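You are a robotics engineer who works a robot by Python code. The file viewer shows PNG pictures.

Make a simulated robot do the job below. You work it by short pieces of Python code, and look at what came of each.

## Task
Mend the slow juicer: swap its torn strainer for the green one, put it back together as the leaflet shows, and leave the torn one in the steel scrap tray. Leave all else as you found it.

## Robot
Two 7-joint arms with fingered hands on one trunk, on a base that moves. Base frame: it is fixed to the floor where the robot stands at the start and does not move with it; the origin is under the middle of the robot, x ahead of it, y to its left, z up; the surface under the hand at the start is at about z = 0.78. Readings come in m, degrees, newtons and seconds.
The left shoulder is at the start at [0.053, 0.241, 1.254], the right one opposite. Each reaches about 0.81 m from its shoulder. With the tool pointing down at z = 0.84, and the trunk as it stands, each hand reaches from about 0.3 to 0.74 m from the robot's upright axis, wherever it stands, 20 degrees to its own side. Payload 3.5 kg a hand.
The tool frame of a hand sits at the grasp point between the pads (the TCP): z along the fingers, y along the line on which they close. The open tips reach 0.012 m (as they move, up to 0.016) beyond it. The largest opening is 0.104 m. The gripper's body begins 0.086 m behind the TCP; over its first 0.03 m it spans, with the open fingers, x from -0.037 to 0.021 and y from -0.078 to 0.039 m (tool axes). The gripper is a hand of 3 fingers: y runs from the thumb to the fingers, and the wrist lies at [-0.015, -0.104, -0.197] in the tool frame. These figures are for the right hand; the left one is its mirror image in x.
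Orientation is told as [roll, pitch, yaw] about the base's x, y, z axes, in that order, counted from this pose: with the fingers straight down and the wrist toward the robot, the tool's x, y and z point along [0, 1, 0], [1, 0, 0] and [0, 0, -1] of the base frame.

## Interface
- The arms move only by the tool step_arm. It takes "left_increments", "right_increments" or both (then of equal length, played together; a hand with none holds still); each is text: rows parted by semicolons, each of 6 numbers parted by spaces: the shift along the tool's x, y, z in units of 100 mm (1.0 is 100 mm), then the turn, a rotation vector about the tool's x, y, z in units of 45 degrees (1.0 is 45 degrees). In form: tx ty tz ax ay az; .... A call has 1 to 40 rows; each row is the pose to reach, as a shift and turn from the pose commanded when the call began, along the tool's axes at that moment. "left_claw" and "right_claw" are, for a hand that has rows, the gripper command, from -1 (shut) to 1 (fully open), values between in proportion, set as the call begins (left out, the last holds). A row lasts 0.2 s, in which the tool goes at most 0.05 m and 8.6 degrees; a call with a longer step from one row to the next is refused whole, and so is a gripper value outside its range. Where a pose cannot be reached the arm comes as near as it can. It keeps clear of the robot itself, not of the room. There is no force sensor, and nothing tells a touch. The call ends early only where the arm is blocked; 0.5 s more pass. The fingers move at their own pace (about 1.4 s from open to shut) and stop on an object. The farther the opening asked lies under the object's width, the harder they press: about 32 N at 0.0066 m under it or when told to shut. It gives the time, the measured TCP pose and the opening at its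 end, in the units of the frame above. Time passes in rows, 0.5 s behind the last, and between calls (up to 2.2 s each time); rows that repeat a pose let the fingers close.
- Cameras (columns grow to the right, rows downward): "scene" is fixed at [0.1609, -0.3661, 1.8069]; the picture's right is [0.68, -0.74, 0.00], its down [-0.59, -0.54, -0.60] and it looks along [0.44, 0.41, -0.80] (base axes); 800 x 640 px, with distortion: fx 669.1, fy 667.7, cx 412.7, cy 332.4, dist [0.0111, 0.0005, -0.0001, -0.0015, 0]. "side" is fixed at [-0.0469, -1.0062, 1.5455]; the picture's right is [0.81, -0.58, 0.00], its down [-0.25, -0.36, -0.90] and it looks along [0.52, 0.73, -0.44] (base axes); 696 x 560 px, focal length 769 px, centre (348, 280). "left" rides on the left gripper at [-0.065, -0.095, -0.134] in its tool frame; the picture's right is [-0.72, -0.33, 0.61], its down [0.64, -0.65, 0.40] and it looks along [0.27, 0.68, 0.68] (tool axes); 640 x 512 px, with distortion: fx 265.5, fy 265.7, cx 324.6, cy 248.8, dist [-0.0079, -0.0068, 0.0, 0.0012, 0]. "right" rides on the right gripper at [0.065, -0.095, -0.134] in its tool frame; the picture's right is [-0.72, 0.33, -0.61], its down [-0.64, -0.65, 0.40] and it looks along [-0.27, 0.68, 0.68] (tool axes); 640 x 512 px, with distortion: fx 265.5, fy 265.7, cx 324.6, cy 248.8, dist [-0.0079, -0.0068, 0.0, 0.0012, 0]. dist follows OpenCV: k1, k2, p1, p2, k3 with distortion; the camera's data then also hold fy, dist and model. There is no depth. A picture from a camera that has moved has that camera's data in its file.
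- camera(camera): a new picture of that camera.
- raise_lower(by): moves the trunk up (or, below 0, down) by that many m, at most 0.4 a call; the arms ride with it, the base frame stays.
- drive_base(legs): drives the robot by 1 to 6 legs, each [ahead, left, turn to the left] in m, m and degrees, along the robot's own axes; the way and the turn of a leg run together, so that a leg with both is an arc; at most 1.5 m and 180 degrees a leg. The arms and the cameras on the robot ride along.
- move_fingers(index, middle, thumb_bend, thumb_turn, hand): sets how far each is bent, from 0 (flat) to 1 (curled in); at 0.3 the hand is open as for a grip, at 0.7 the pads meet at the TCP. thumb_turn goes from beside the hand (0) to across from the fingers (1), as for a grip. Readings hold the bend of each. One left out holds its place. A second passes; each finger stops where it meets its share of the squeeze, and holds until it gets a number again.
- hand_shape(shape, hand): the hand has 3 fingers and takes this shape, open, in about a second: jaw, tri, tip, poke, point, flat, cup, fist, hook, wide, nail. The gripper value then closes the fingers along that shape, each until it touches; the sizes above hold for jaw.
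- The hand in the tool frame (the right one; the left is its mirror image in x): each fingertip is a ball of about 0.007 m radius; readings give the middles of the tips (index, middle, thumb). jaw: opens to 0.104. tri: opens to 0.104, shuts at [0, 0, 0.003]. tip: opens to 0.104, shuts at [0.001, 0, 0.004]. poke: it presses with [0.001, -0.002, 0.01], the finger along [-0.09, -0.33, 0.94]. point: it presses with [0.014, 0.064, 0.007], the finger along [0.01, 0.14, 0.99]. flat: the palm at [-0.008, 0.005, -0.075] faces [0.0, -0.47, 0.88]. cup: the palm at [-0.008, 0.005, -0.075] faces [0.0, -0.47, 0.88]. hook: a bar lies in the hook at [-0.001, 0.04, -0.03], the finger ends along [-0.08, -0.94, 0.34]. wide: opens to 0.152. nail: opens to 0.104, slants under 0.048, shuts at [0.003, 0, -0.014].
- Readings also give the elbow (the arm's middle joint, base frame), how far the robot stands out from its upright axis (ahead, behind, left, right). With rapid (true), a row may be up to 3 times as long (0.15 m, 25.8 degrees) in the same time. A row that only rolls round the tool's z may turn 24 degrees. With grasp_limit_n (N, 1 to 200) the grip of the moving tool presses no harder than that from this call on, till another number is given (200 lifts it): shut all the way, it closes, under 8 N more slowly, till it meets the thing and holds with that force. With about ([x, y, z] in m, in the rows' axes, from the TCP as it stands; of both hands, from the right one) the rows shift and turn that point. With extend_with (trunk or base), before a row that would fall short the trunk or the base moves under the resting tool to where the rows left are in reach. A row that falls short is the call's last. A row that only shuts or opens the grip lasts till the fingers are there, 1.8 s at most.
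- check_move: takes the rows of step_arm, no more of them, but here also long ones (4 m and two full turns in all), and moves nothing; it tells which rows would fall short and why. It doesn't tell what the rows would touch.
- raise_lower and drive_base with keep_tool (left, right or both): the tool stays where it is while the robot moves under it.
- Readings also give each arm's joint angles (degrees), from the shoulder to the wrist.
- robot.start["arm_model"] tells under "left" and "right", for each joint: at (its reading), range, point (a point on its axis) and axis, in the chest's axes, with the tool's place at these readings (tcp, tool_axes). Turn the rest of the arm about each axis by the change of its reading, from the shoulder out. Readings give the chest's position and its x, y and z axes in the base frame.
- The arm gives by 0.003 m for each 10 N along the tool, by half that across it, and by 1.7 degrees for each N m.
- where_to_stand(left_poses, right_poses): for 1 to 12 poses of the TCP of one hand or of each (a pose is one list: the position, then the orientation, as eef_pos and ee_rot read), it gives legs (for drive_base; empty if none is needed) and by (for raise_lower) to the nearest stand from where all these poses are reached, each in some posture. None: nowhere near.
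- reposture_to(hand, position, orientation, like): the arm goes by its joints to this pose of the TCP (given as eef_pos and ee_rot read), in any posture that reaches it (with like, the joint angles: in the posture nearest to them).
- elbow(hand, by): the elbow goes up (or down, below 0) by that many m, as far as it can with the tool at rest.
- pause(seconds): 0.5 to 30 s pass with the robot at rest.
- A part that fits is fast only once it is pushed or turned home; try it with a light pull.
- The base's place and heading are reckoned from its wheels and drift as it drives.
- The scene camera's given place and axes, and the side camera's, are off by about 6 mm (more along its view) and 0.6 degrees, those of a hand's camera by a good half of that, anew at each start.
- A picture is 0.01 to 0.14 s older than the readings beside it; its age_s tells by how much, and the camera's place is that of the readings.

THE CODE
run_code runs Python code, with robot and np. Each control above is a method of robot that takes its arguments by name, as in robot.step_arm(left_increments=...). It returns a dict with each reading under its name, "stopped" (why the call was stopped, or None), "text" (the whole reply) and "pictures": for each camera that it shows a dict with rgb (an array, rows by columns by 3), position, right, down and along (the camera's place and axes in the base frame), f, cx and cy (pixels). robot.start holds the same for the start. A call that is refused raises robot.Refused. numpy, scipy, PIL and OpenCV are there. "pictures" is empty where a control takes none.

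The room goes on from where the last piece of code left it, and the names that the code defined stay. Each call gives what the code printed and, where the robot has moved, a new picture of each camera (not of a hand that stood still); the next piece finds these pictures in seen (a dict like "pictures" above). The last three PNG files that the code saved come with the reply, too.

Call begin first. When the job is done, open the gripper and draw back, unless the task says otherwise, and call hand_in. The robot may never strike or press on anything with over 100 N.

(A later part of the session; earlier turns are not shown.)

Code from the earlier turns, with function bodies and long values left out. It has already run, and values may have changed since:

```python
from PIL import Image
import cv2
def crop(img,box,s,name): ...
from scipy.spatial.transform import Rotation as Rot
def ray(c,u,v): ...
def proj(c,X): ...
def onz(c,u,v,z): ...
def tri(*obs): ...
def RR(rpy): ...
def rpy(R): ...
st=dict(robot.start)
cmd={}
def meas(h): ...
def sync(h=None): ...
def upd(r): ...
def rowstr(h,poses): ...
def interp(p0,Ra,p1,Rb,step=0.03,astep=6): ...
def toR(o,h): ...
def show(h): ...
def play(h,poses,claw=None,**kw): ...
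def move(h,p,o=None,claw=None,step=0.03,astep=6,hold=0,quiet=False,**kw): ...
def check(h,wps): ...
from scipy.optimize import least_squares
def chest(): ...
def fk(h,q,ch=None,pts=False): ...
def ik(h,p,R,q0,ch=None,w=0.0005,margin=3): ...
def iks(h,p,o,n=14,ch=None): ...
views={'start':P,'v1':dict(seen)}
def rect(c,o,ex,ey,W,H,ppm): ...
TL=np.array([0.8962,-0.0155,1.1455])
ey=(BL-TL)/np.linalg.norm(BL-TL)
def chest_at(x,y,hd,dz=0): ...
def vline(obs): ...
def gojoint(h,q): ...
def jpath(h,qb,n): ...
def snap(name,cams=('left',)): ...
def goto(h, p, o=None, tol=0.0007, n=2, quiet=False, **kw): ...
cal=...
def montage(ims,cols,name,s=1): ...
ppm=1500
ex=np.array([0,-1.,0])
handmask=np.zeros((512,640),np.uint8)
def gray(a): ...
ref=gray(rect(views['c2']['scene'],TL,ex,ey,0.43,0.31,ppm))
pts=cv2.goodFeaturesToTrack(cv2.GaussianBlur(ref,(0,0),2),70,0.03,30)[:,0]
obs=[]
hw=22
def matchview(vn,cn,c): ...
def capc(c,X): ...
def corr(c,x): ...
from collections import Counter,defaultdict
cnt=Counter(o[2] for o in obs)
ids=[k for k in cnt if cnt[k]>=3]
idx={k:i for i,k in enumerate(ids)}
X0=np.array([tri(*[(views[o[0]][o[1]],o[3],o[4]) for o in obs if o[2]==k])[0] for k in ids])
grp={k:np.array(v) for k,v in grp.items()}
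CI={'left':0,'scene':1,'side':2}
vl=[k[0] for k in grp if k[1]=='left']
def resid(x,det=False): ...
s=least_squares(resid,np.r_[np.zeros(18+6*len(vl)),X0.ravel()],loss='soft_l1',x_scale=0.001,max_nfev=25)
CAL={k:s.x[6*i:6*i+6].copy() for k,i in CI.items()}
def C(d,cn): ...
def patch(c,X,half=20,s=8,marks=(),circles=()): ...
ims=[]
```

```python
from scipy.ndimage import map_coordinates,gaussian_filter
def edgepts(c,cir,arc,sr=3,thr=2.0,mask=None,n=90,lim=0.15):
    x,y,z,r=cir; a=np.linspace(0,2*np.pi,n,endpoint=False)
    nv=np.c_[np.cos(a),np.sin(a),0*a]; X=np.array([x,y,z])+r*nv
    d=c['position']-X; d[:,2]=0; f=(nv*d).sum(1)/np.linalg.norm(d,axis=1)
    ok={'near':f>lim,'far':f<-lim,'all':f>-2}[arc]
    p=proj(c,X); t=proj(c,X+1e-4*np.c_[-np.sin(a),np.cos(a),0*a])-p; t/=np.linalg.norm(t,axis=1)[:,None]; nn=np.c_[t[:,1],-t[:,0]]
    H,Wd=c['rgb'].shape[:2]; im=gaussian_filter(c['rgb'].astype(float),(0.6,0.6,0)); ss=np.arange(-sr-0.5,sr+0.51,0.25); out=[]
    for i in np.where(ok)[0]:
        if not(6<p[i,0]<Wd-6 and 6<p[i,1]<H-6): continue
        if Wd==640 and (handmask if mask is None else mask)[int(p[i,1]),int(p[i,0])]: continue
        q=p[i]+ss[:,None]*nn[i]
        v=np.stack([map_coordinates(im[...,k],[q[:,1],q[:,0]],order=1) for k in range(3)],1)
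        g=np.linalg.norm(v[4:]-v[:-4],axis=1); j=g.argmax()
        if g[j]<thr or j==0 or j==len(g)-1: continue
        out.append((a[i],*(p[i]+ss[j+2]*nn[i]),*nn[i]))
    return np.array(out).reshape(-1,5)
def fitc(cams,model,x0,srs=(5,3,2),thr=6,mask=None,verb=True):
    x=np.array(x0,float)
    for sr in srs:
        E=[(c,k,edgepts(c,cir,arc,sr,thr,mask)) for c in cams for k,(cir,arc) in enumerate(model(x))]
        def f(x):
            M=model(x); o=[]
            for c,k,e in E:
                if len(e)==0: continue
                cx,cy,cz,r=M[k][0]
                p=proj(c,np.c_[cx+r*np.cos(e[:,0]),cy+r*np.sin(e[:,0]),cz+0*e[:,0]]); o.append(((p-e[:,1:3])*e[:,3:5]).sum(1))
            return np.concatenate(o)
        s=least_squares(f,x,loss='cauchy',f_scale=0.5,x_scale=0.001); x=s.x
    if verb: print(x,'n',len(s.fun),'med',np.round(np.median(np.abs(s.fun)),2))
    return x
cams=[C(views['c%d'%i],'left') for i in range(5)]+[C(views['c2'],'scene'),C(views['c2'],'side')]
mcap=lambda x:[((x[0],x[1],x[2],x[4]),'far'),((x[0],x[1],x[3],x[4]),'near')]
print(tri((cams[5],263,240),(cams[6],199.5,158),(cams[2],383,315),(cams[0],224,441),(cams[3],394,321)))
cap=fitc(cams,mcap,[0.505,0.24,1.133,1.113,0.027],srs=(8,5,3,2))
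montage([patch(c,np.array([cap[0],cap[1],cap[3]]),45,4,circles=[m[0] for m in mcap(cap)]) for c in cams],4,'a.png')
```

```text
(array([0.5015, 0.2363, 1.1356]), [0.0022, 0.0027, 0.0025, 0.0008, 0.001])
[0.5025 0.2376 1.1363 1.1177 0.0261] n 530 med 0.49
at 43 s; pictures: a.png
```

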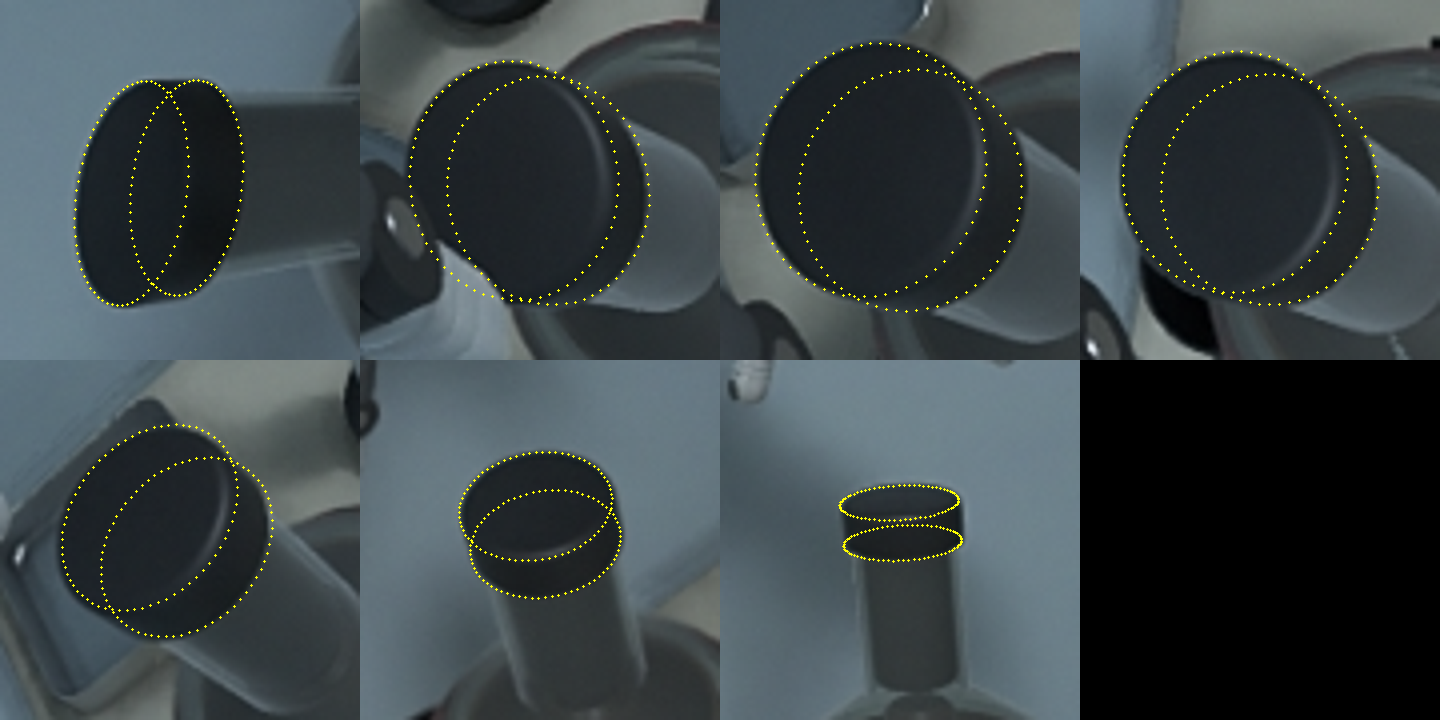

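```python
def elev(c,ax,z0,z1,hw=0.09,ppm=4000,name=None,gain=1.5):
    d=np.r_[np.array(ax[:2])-c['position'][:2],0]; d/=np.linalg.norm(d); e=np.array([d[1],-d[0],0])
    im=rect(c,np.array([ax[0],ax[1],z1])-e*hw,e,[0,0,-1],2*hw,z1-z0,ppm)
    im=np.clip(im*gain,0,255).astype(np.uint8)
    for z in np.arange(np.ceil(z0*100)/100,z1,0.01):
        y=int((z1-z)*ppm); cv2.line(im,(0,y),(25,y),(255,255,0),1); cv2.line(im,(int(hw*ppm)-4,y),(int(hw*ppm)+4,y),(255,255,0),1)
        cv2.putText(im,'%.2f'%z,(28,y+4),0,0.45,(255,255,0),1)
    for x in np.arange(-8,9)/100: cv2.line(im,(int((hw+x)*ppm),0),(int((hw+x)*ppm),12 if x else 30),(255,255,0),1)
    if name: Image.fromarray(im).save(name)
    return im
elev(cams[6],cap,0.77,1.16,name='a.png',ppm=3500)
mring=lambda x:[((x[0],x[1],x[2],x[4]),'near'),((x[0],x[1],x[3],x[4]),'near')]
ring=fitc(cams,mring,[0.5025,0.2376,1.005,0.994,0.066],srs=(4,2,2))
montage([patch(c,np.array([ring[0],ring[1],ring[3]]),66,3,circles=[m[0] for m in mring(ring)]) for c in cams],4,'b.png')
gc=[C(views[v],'left') for v in ['c1','c5','c9']]+cams[5:]
print(tri((gc[2],436,290),(gc[3],556,608),(gc[4],372,458)))
mg=lambda x:[((x[0],x[1],x[2],x[3]),'far'),((x[0],x[1],x[4],x[5]),'near')]
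gs=fitc(gc,mg,[0.456,-0.346,0.876,0.045,0.852,0.056],srs=(8,5,3,2))
montage([patch(c,np.array([gs[0],gs[1],gs[4]]),66,3,circles=[m[0] for m in mg(gs)]) for c in gc],3,'c.png')
```

```text
[0.5037 0.2386 1.0065 0.9937 0.0685] n 348 med 0.47
(array([ 0.4539, -0.3461,  0.8735]), [0.0085, 0.0082, 0.0012])
[ 0.453  -0.3507  0.8787  0.0477  0.8529  0.0578] n 341 med 0.29
at 43 s; pictures: a.png, b.png, c.png
```

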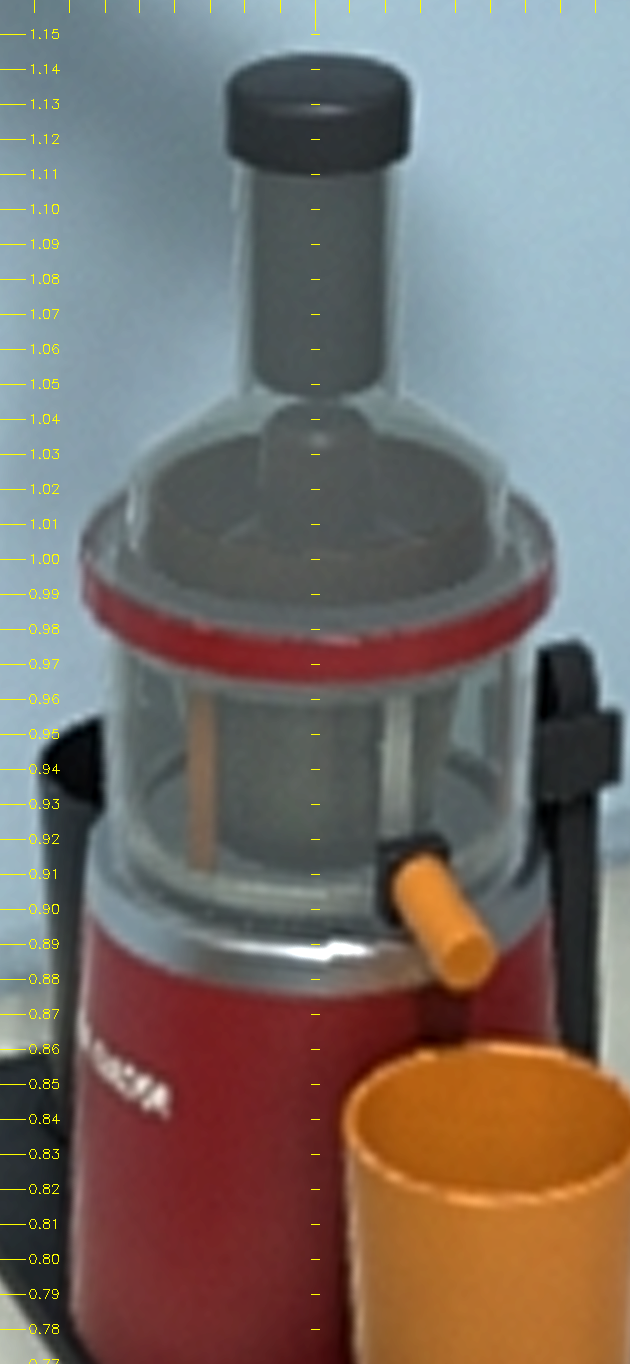

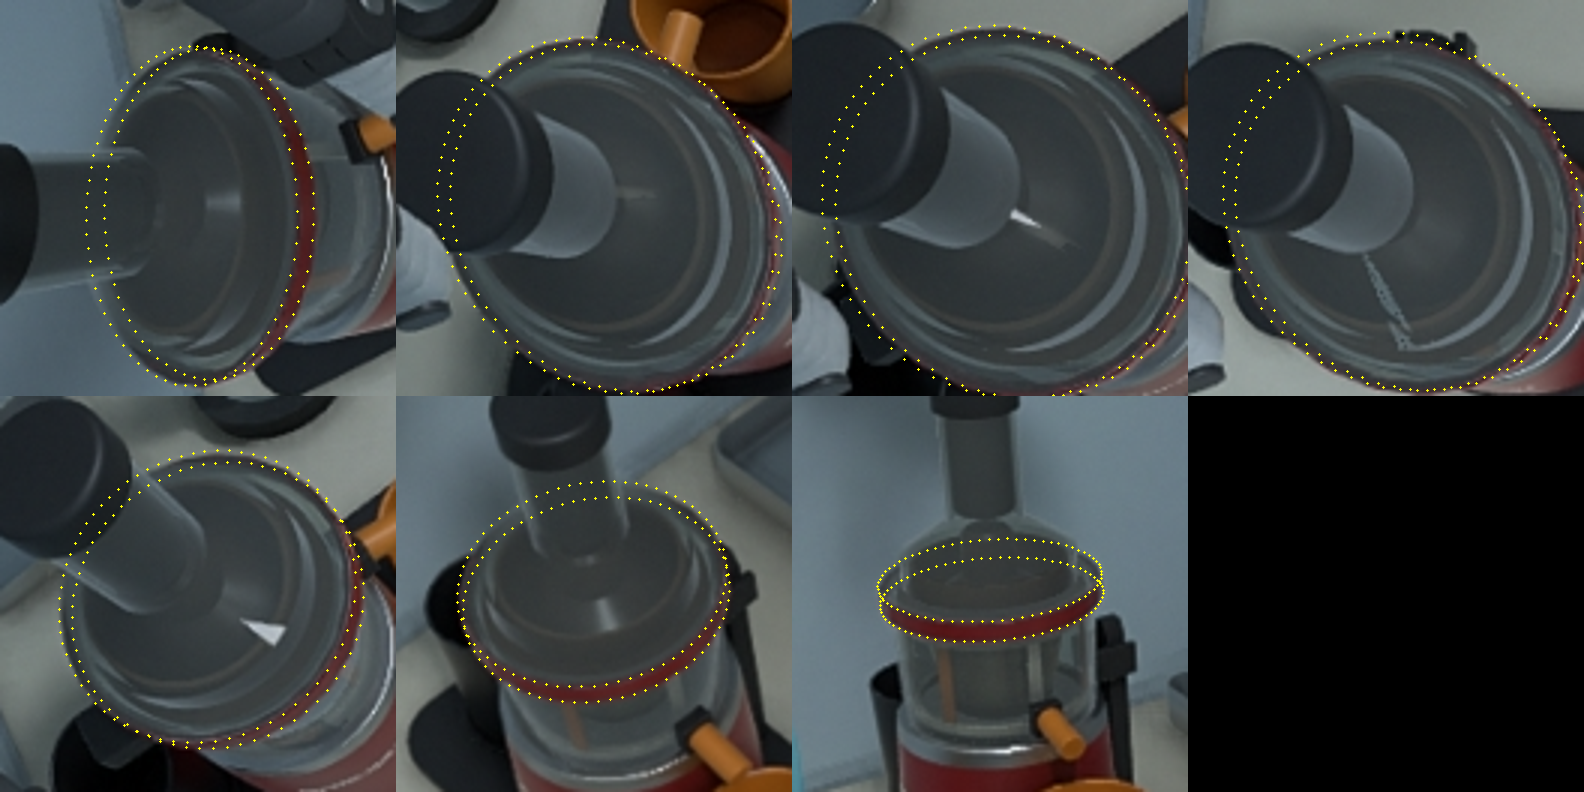

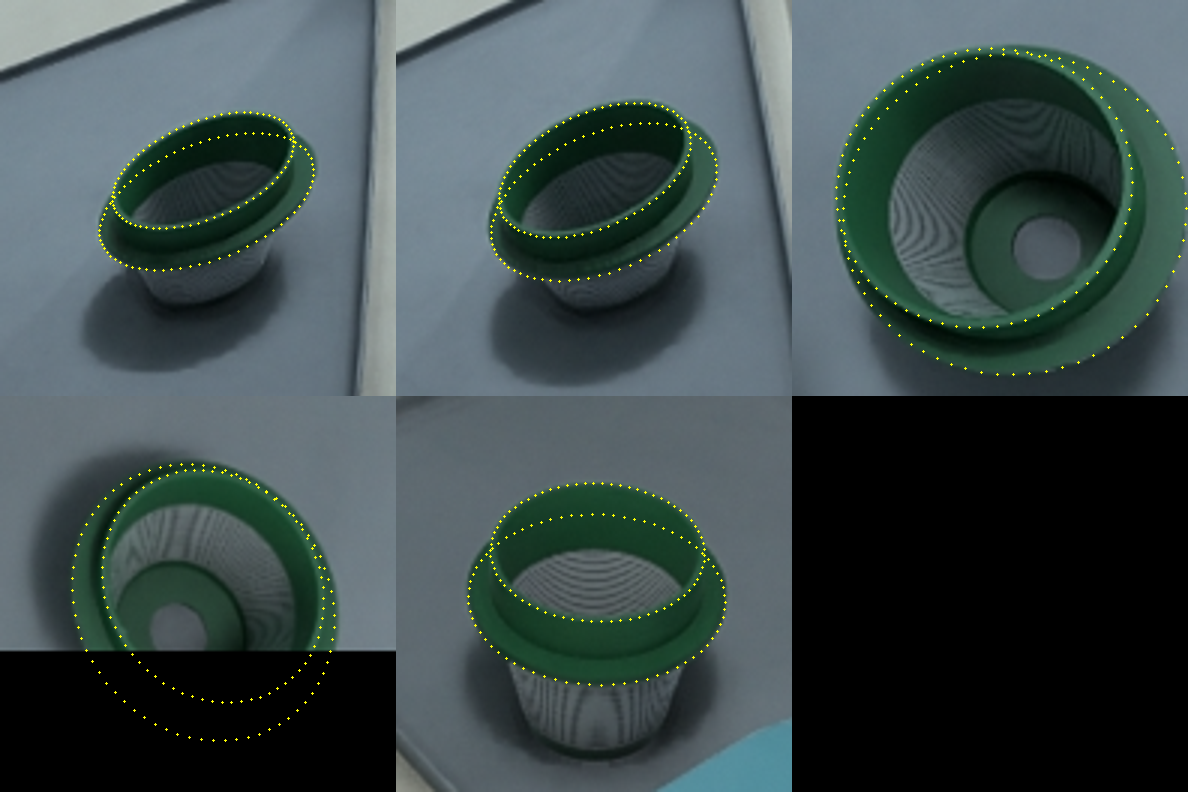

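```python
hole=fitc([gc[2],gc[3]],lambda x:[((x[0],x[1],x[2],x[3]),'all')],[0.453,-0.3507,0.79,0.0145],srs=(4,2,2))
bot=fitc([gc[0],gc[1],gc[4]],lambda x:[((gs[0],gs[1],x[0],x[1]),'near')],[0.786,0.028],srs=(3,2,2),thr=4)
elev(gc[4],gs,0.75,0.92,name='a.png',ppm=5000)
r=goto('left',[0.50,-0.1,1.15],[0,0,-10],n=0,step=0.04)
for cl in [0.85,0.4,0.0,-0.4,-1,1]:
    r=move('left',cmd['left'][0],claw=cl,hold=3,quiet=True); print(cl,st['left_width'],st['left_fingertips'],st['left_bend'])
    if cl==0.0: snap('half',('left','side'))
c=C(views['half'],'side'); Image.fromarray(patch(c,meas('left')[0]+[0,0,0.04],70,6)).save('b.png')
```

```text
[ 0.4516 -0.3504  0.7897  0.0127] n 137 med 0.24
[0.7937 0.0341] n 117 med 0.26
left t 45.1 pos [ 0.4967 -0.1025  1.1519] rot [0.0, -0.1, -10.0] err mm [-3.3 -2.5  1.9] w 0.1038 q [117.7, 36.5, -97.6, 118.7, 72.8, -75.9, 76.5] elbow [0.3219, 0.2018, 1.3583]
0.85 0.096 [[-0.0056, 0.0542, 0.0037], [0.0103, 0.055, 0.004], [-0.0001, -0.056, 0.0039]] [0.33, 0.33, 0.34, 0.98]
0.4 0.0693 [[-0.0058, 0.0437, 0.0041], [0.0113, 0.0441, 0.0049], [0.0005, -0.0446, 0.003]] [0.43, 0.42, 0.44, 0.99]
0.0 0.0514 [[-0.0062, 0.033, 0.004], [0.0107, 0.0326, 0.0044], [0.0001, -0.0329, 0.0036]] [0.5, 0.5, 0.5, 1.0]
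-0.4 0.0312 [[-0.0057, 0.0229, 0.004], [0.0101, 0.0222, 0.004], [0.0001, -0.0226, 0.0036]] [0.58, 0.58, 0.57, 1.0]
-1 0.0 [[-0.0061, -0.001, 0.0027], [0.012, 0.0018, 0.0024], [0.0019, 0.0022, -0.0002]] [0.72, 0.72, 0.74, 1.0]
1 0.1026 [[-0.0061, 0.0543, 0.0041], [0.0111, 0.0595, 0.0038], [0.0, -0.0588, 0.0014]] [0.33, 0.3, 0.33, 0.97]
at 55 s; pictures: scene, left, side, a.png, b.png
```

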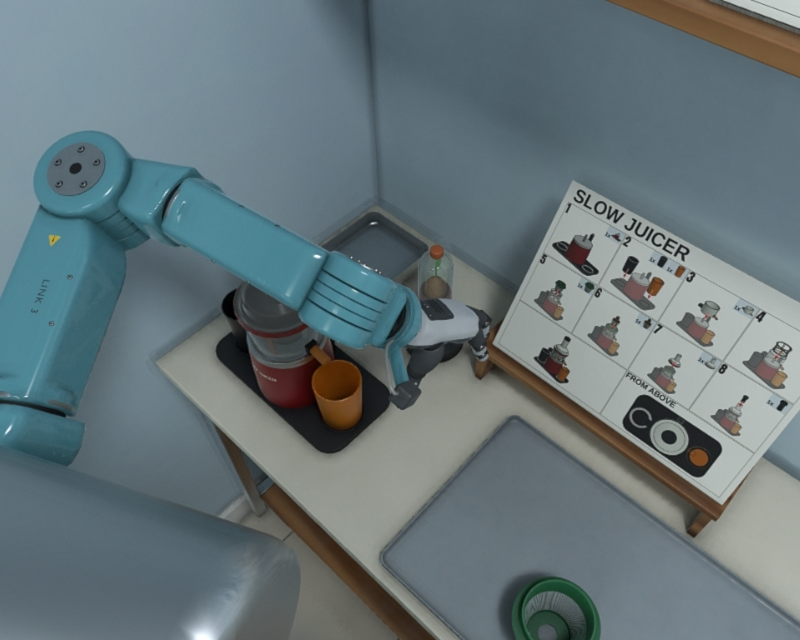

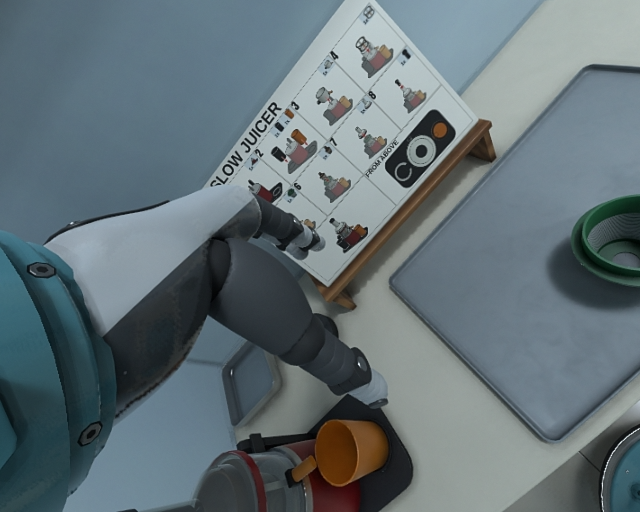

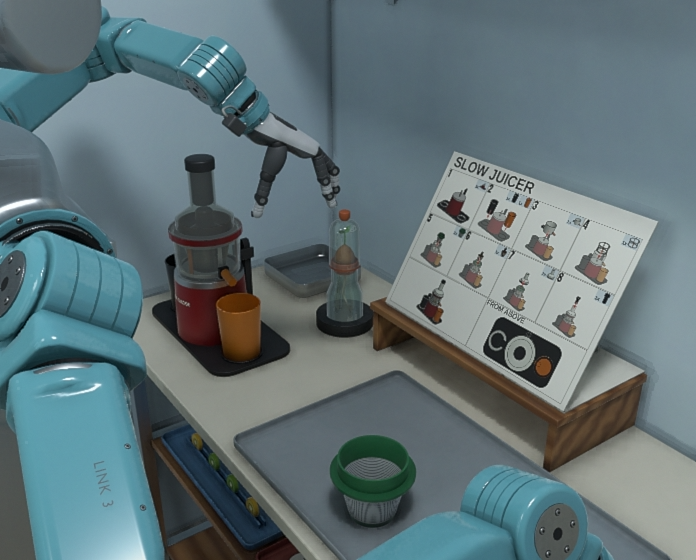

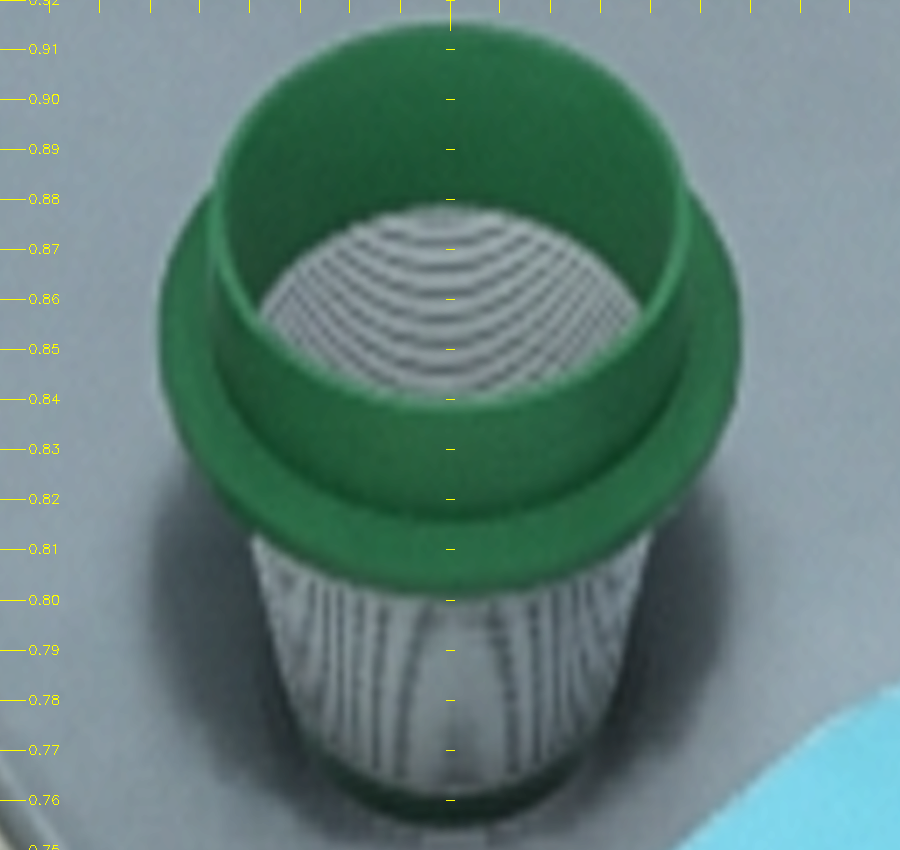

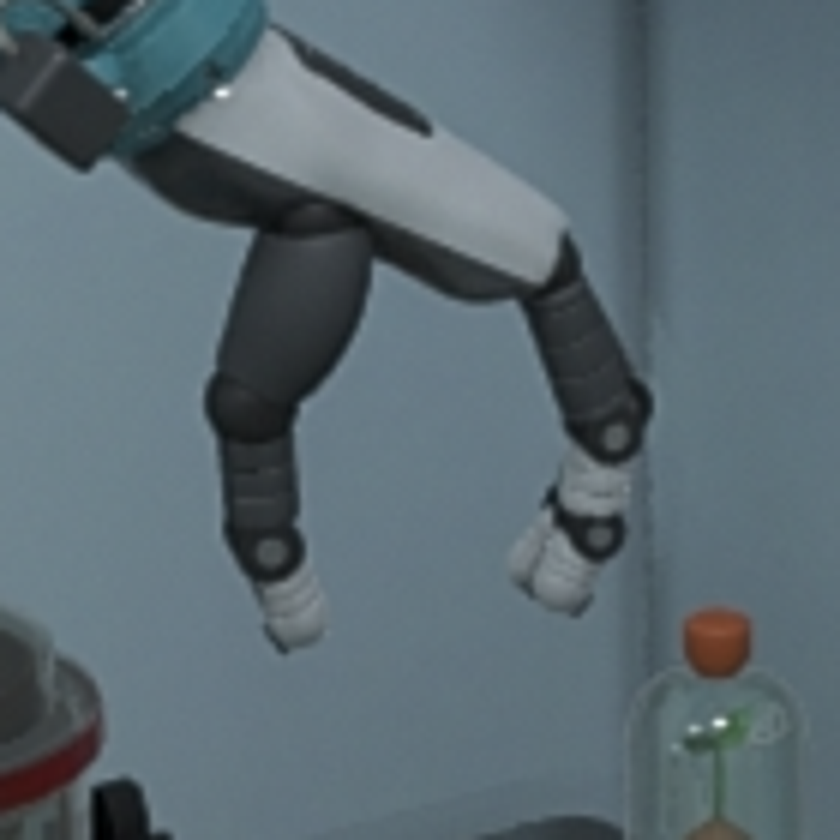

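```python
H='left'
def over(xy,z,yaw,off=(0.0013,0)):
    R=RR([0,0,yaw]); return np.array([xy[0],xy[1],z])-R@np.array([off[0],off[1],0]),R
def wid(w): return float(np.clip(w/0.104*2-1,-1,1))
def tipsW():
    p,R=meas(H); return p+np.array(st['left_fingertips'])@R.T
goto(H,[0.5,0.0,1.21],[0,0,0],n=0,step=0.04,claw=wid(0.08))
goto(H,*over(cap,1.19,0),step=0.04)
goto(H,*over(cap,1.131,0),step=0.015)
print(tipsW())
def look(X=None,half=(60,60,110),name='a.png',circles=(),size=600):
    d=snap('tmp',('left','scene','side')); X=meas(H)[0] if X is None else np.array(X,float); ims=[]
    for cn,hf in zip(['side','scene','left'],half):
        im=patch(C(d,cn),X,hf,max(1,int(round(size/2/hf))),circles=circles); ims.append(cv2.resize(im,(size,size),interpolation=cv2.INTER_CUBIC))
    M=np.hstack(ims); M=(255*(M/255.)**0.8).astype(np.uint8); Image.fromarray(M).save(name); return d
look();
```

```text
left t 56.3 pos [0.4983 0.0039 1.2072] rot [-0.3, 0.2, 0.1] err mm [-1.7  3.9 -2.8] w 0.0728 q [124.8, 51.5, -95.3, 118.5, 80.7, -82.6, 68.4] elbow [0.2682, 0.2648, 1.3596]
left t 59.2 pos [0.5038 0.2378 1.1906] rot [0.3, 0.1, 0.1] err mm [1.3 1.5 0.6] w 0.0787 q [119.3, 81.0, -92.7, 105.2, 83.6, -76.1, 25.2] elbow [0.1507, 0.3398, 1.289]
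left t 61.1 pos [0.5023 0.2363 1.1309] rot [0.2, 0.1, 0.0] err mm [-0.2 -0.  -0.1] w 0.0787 q [112.2, 84.3, -95.6, 109.5, 79.0, -67.1, 27.7] elbow [0.1421, 0.3443, 1.2745]
[[0.5492 0.2305 1.1264]
 [0.5488 0.2476 1.1266]
 [0.4546 0.2361 1.1282]]
at 61 s; pictures: scene, left, side, a.png
```

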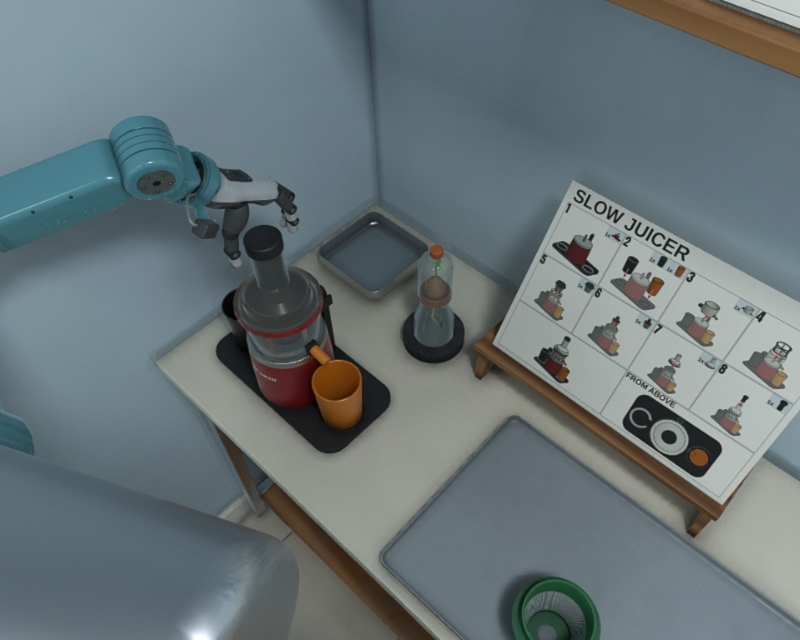

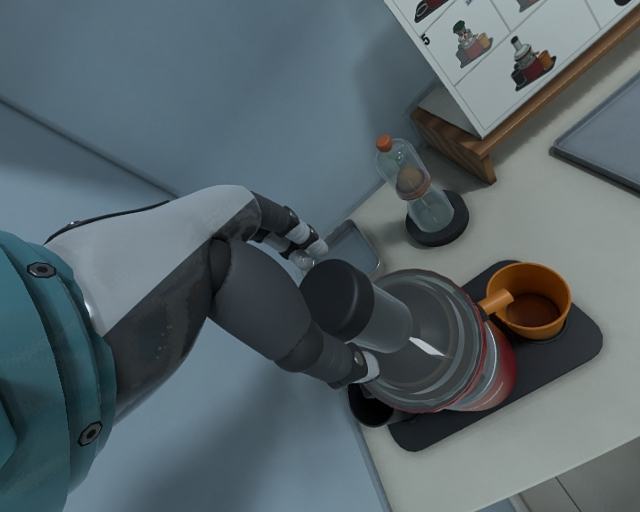

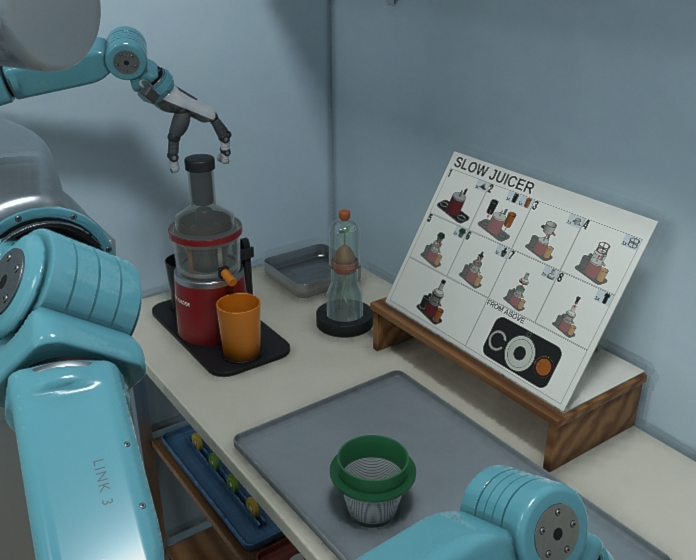

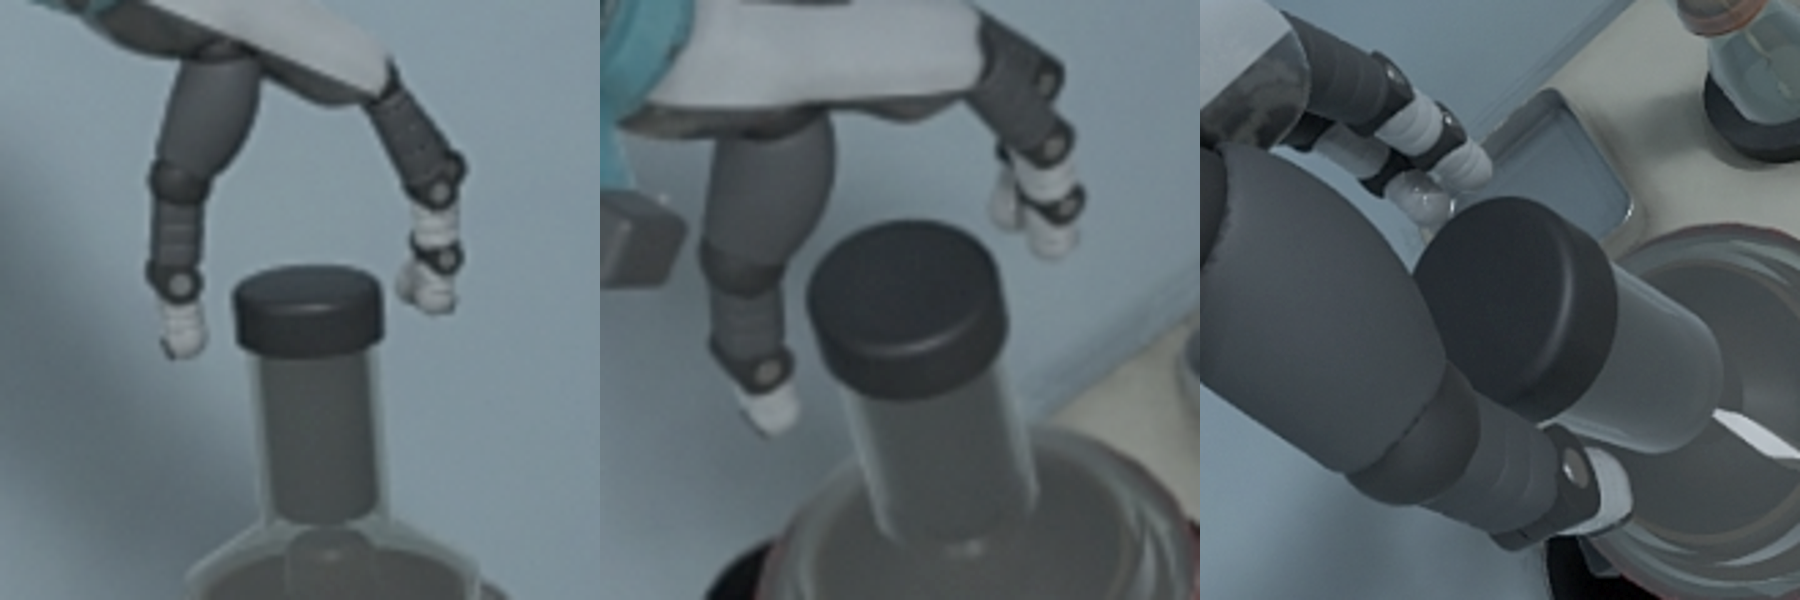

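```python
def grip(claw,lim=None,hold=4):
    kw={} if lim is None else {'grasp_limit_n':lim}
    r=move(H,cmd[H][0],claw=claw,hold=hold,quiet=True,**kw); print('w',st['left_width'],st['left_fingertips'],st['left_bend'],st['left_eef_pos'],st['left_ee_rot']); return r
def dz(d,step=0.01,**kw):
    sync(H); return move(H,cmd[H][0]+[0,0,d],step=step,**kw)
grip(-1,15)
G={'pusher':(meas(H),np.array(st['left_fingertips']))}
dz(0.02,0.005); print(st['left_fingertips'])
look();
```

```text
w 0.0449 [[-0.0066, 0.0282, 0.0046], [0.0103, 0.0279, 0.0036], [0.0008, -0.0319, 0.0031]] [0.54, 0.54, 0.53, 1.0] [0.5026, 0.2363, 1.1309] [0.1, 0.1, 0.0]
left t 64.5 pos [0.5016 0.2353 1.1511] rot [0.1, 0.0, 0.0] err mm [-1.  -1.   0.2] w 0.0449 q [113.7, 83.6, -93.3, 108.7, 80.7, -70.5, 26.9] elbow [0.145, 0.3412, 1.2802]
[[-0.0066, 0.0282, 0.0046], [0.0103, 0.0279, 0.0036], [0.0008, -0.0319, 0.0031]]
at 64 s; pictures: scene, left, side, a.png
```

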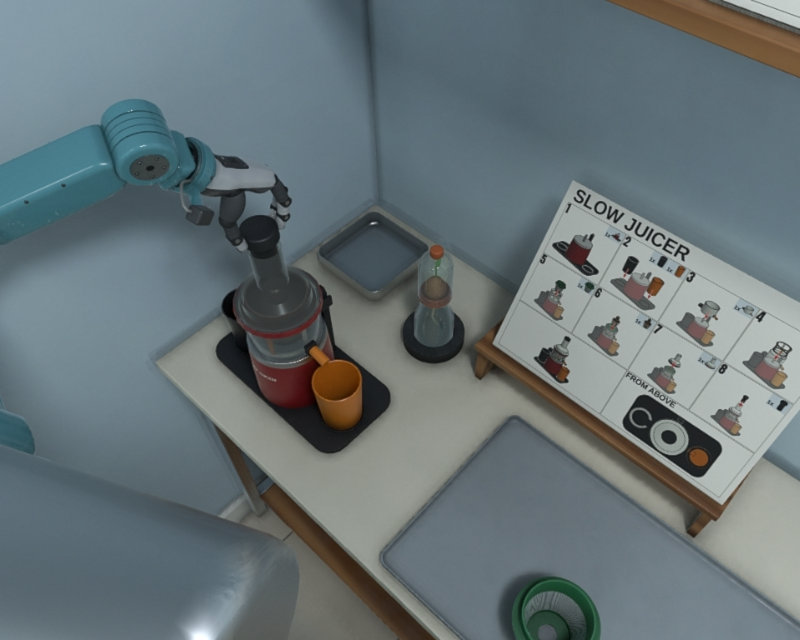

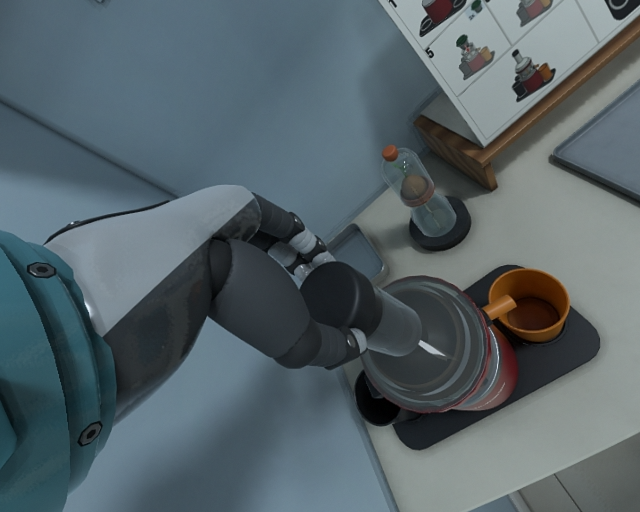

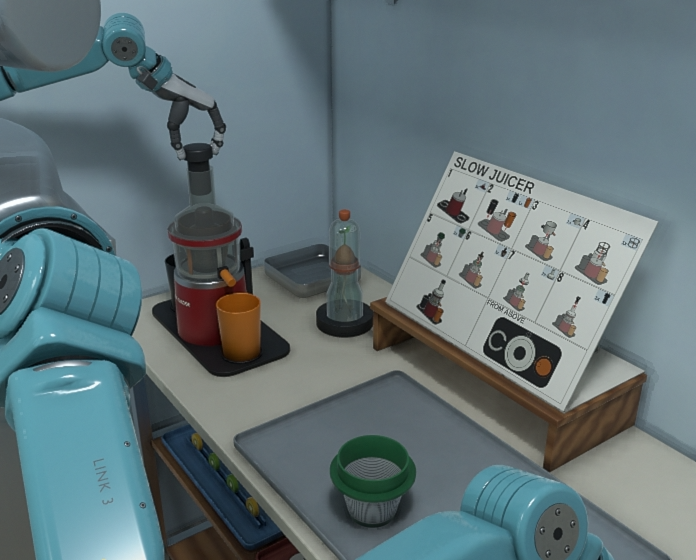

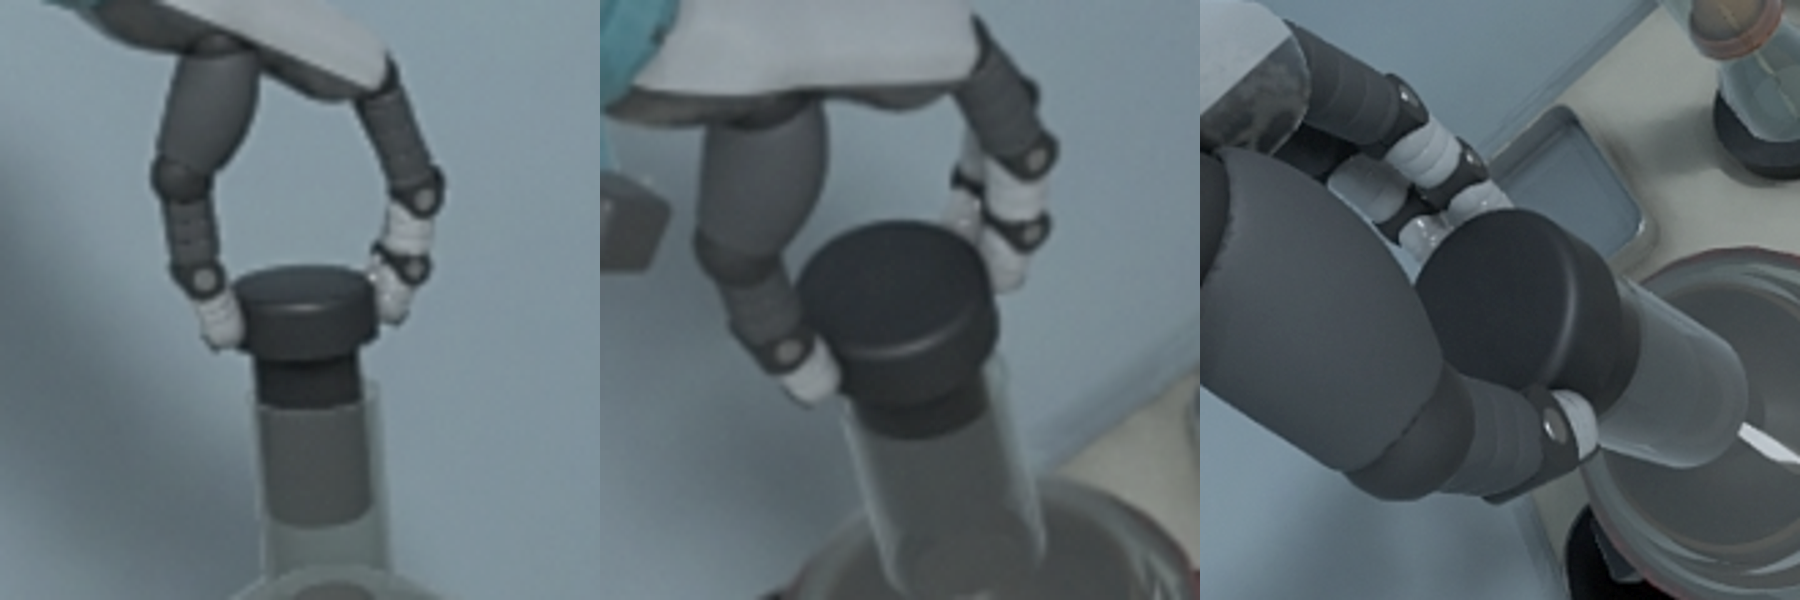

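```python
def vert(xy,z1,R=None,seg=0.02,step=0.007,verb=True):
    # vertical move in short closed-loop pieces
    z0=meas(H)[0][2]; n=max(1,int(np.ceil(abs(z1-z0)/seg))); R=meas(H)[1] if R is None else R
    for i in range(1,n+1):
        sync(H); r=move(H,[xy[0],xy[1],z0+(z1-z0)*i/n],R,step=step,quiet=True)
        if verb: print('  ',st['left_eef_pos'],st['left_ee_rot'],np.round((meas(H)[0]-cmd[H][0])*1000,1),st['left_width'])
        if r['stopped']: break
    return r
vert(G['pusher'][0][0],1.22,RR([0,0,0]))
d=look(meas(H)[0]-[0,0,0.04])
views['pusher_held']=d
p=meas(H)[0]
mp=lambda x:[((x[0],x[1],x[2],0.0261),'far'),((x[0],x[1],x[2]-0.0186,0.0261),'near'),((x[3],x[4],x[2]-x[5],0.019),'near')]
nomask=np.zeros((512,640),np.uint8)
cc=[C(d,k) for k in ['left','scene','side']]
x=fitc(cc,mp,[p[0],p[1]+0.0013,p[2]+0.0053,p[0],p[1]+0.0013,0.083],srs=(3,2,2),mask=nomask); print(p)
montage([patch(c,p-[0,0,0.03],60,5,circles=[m[0] for m in mp(x)]) for c in cc],3,'b.png')
```

```text
[0.5035, 0.2383, 1.1675] [0.1, 0.0, 0.0] [ 0.9  2.  -0.8] 0.0449
   [0.5025, 0.2362, 1.1852] [0.1, 0.0, 0.0] [-0.1 -0.1 -0.4] 0.0449
   [0.5037, 0.2369, 1.2037] [0.1, 0.0, -0.1] [1.1 0.6 0.9] 0.0449
   [0.5005, 0.2363, 1.2192] [0.1, 0.1, 0.0] [-2.1  0.  -0.8] 0.0449
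[0.4984 0.2383 1.2257 0.4993 0.2387 0.0831] n 298 med 0.25
[0.5005 0.2363 1.2192]
at 68 s; pictures: scene, left, side, a.png, b.png
```

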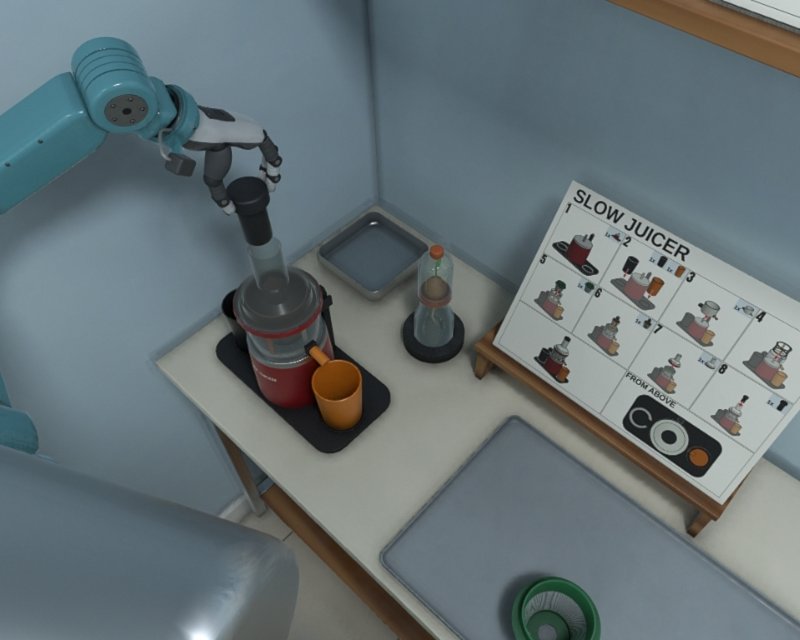

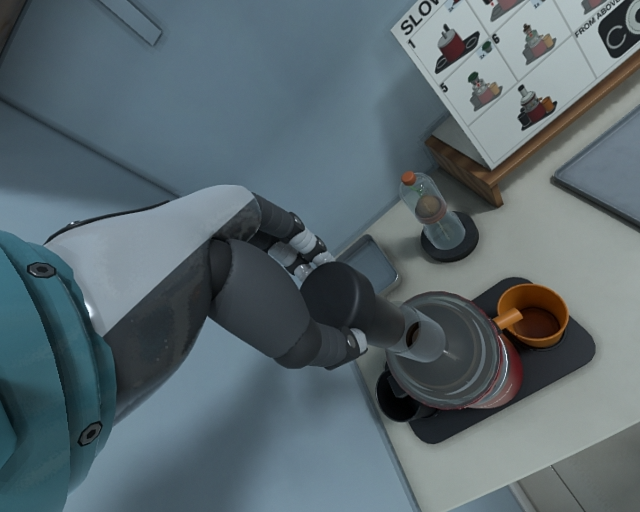

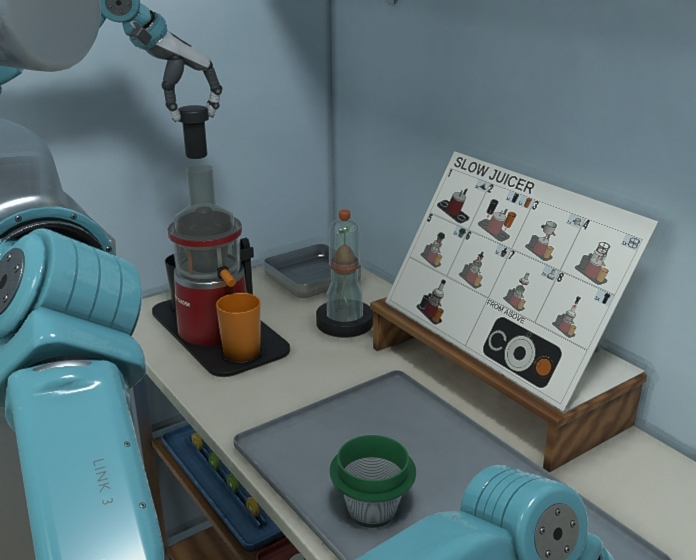

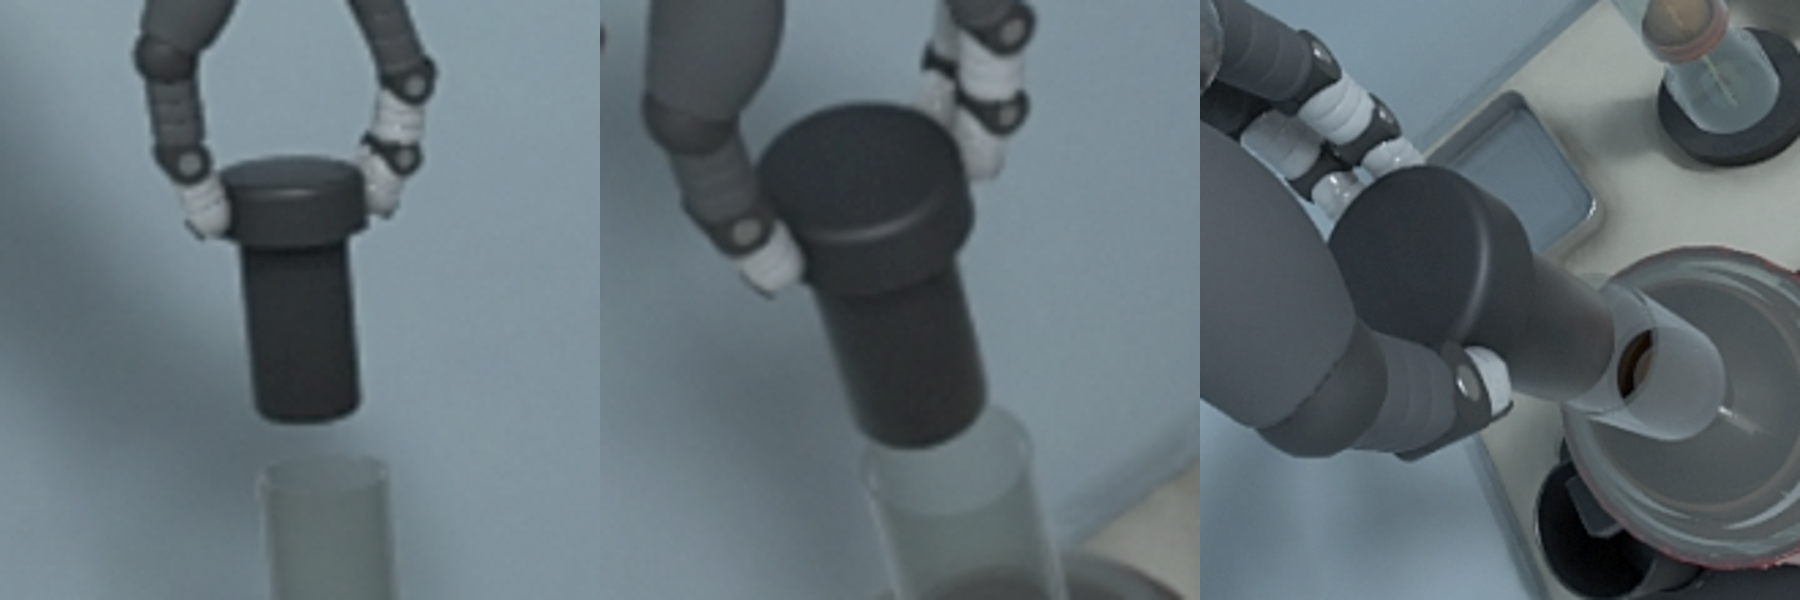

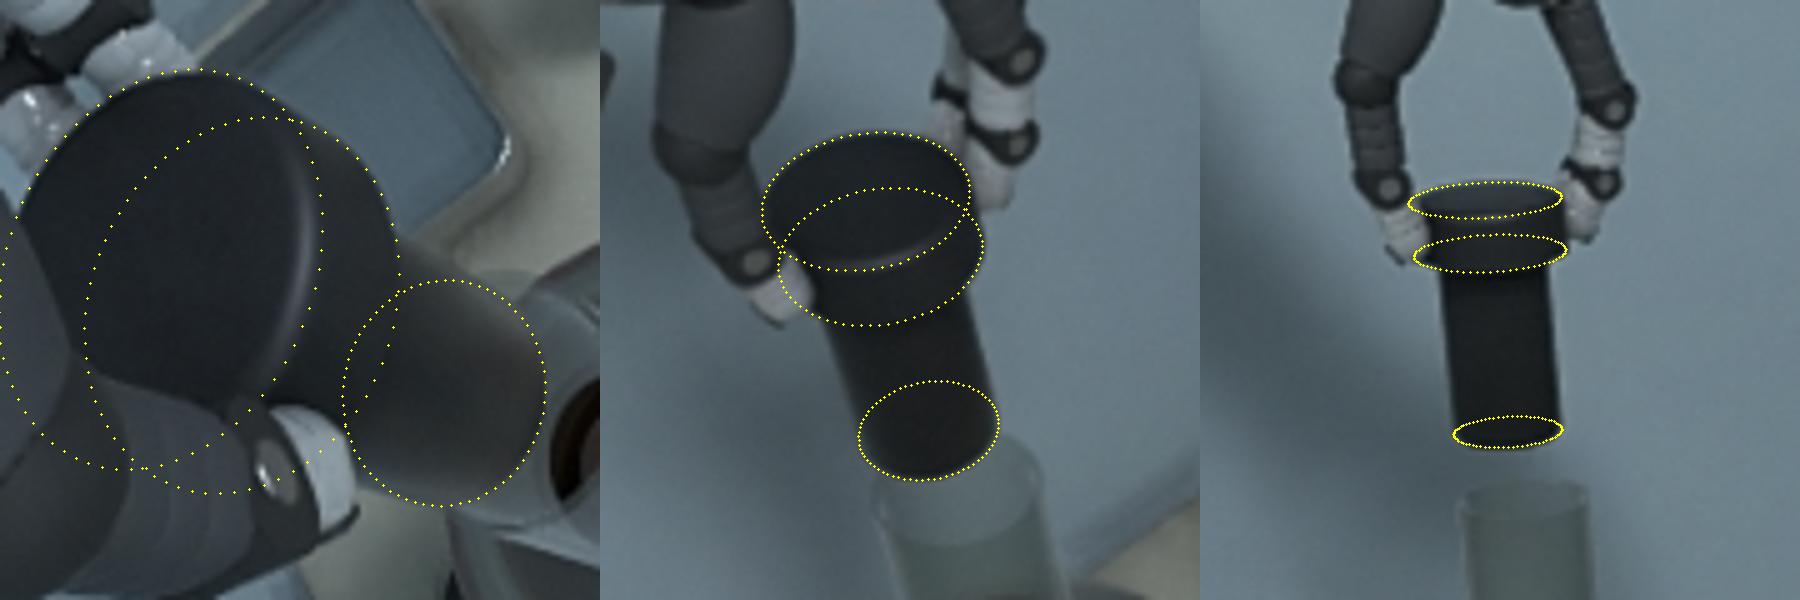

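```python
def nudge(g=0.7):
    pm,Rm=meas(H); pc,Rc=cmd[H]
    cmd[H]=(pc+g*(pm-pc),Rc@Rot.from_rotvec(g*Rot.from_matrix(Rc.T@Rm).as_rotvec()).as_matrix())
def go(p,o=None,n=2,tol=0.0008,quiet=False,**kw):
    p=np.array(p,float);R=toR(o,H)
    r=move(H,p,R,quiet=True,**kw)
    for i in range(n):
        if r['stopped']: break
        pm,Rm=meas(H)
        if np.linalg.norm(pm-p)<tol and Rot.from_matrix(Rm.T@R).magnitude()<np.radians(0.3): break
        nudge(); r=move(H,p,R,quiet=True)
    if not quiet: show(H)
    return r
nudge(0.5)
go([0.505,0.236,1.235],[0,0,0],n=0,step=0.02)
go([0.53,0.0,1.22],[0,0,-15],n=0)
go([0.60,-0.165,1.0],[0,0,-25],n=0)
go([0.60,-0.165,0.89],[0,0,-25],n=1)
go([0.60,-0.165,0.868],[0,0,-25],step=0.008)
d=look(meas(H)[0]-[0,0,0.04])
```

```text
left t 69.2 pos [0.5027 0.2367 1.2354] rot [-0.3, -0.1, 0.4] err mm [-2.3  0.7  0.4] w 0.0433 q [119.7, 77.8, -85.6, 100.9, 85.8, -82.9, 24.1] elbow [0.1661, 0.336, 1.301]
left t 71.3 pos [0.5286 0.0006 1.2213] rot [-0.3, -0.2, -14.8] err mm [-1.4  0.6  1.3] w 0.0437 q [117.0, 51.4, -87.1, 109.2, 83.8, -77.6, 45.8] elbow [0.278, 0.2636, 1.3414]
left t 73.7 pos [ 0.6003 -0.1663  1.0048] rot [-0.3, 0.1, -24.5] err mm [ 0.3 -1.3  4.8] w 0.0428 q [93.7, 21.6, -99.1, 86.9, 60.5, -54.4, 52.8] elbow [0.3737, 0.1312, 1.2484]
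left t 75.4 pos [ 0.6002 -0.1652  0.891 ] rot [-0.3, -0.1, -25.2] err mm [ 0.2 -0.2  1. ] w 0.0429 q [81.3, 17.7, -103.0, 77.1, 49.1, -44.1, 55.4] elbow [0.3679, 0.1099, 1.1847]
left t 77.9 pos [ 0.5993 -0.1661  0.8675] rot [0.0, -0.3, -25.2] err mm [-0.7 -1.1 -0.5] w 0.043 q [79.5, 16.7, -104.6, 74.9, 46.6, -42.0, 57.0] elbow [0.3666, 0.1038, 1.1716]
at 78 s; pictures: scene, left, side, a.png
```

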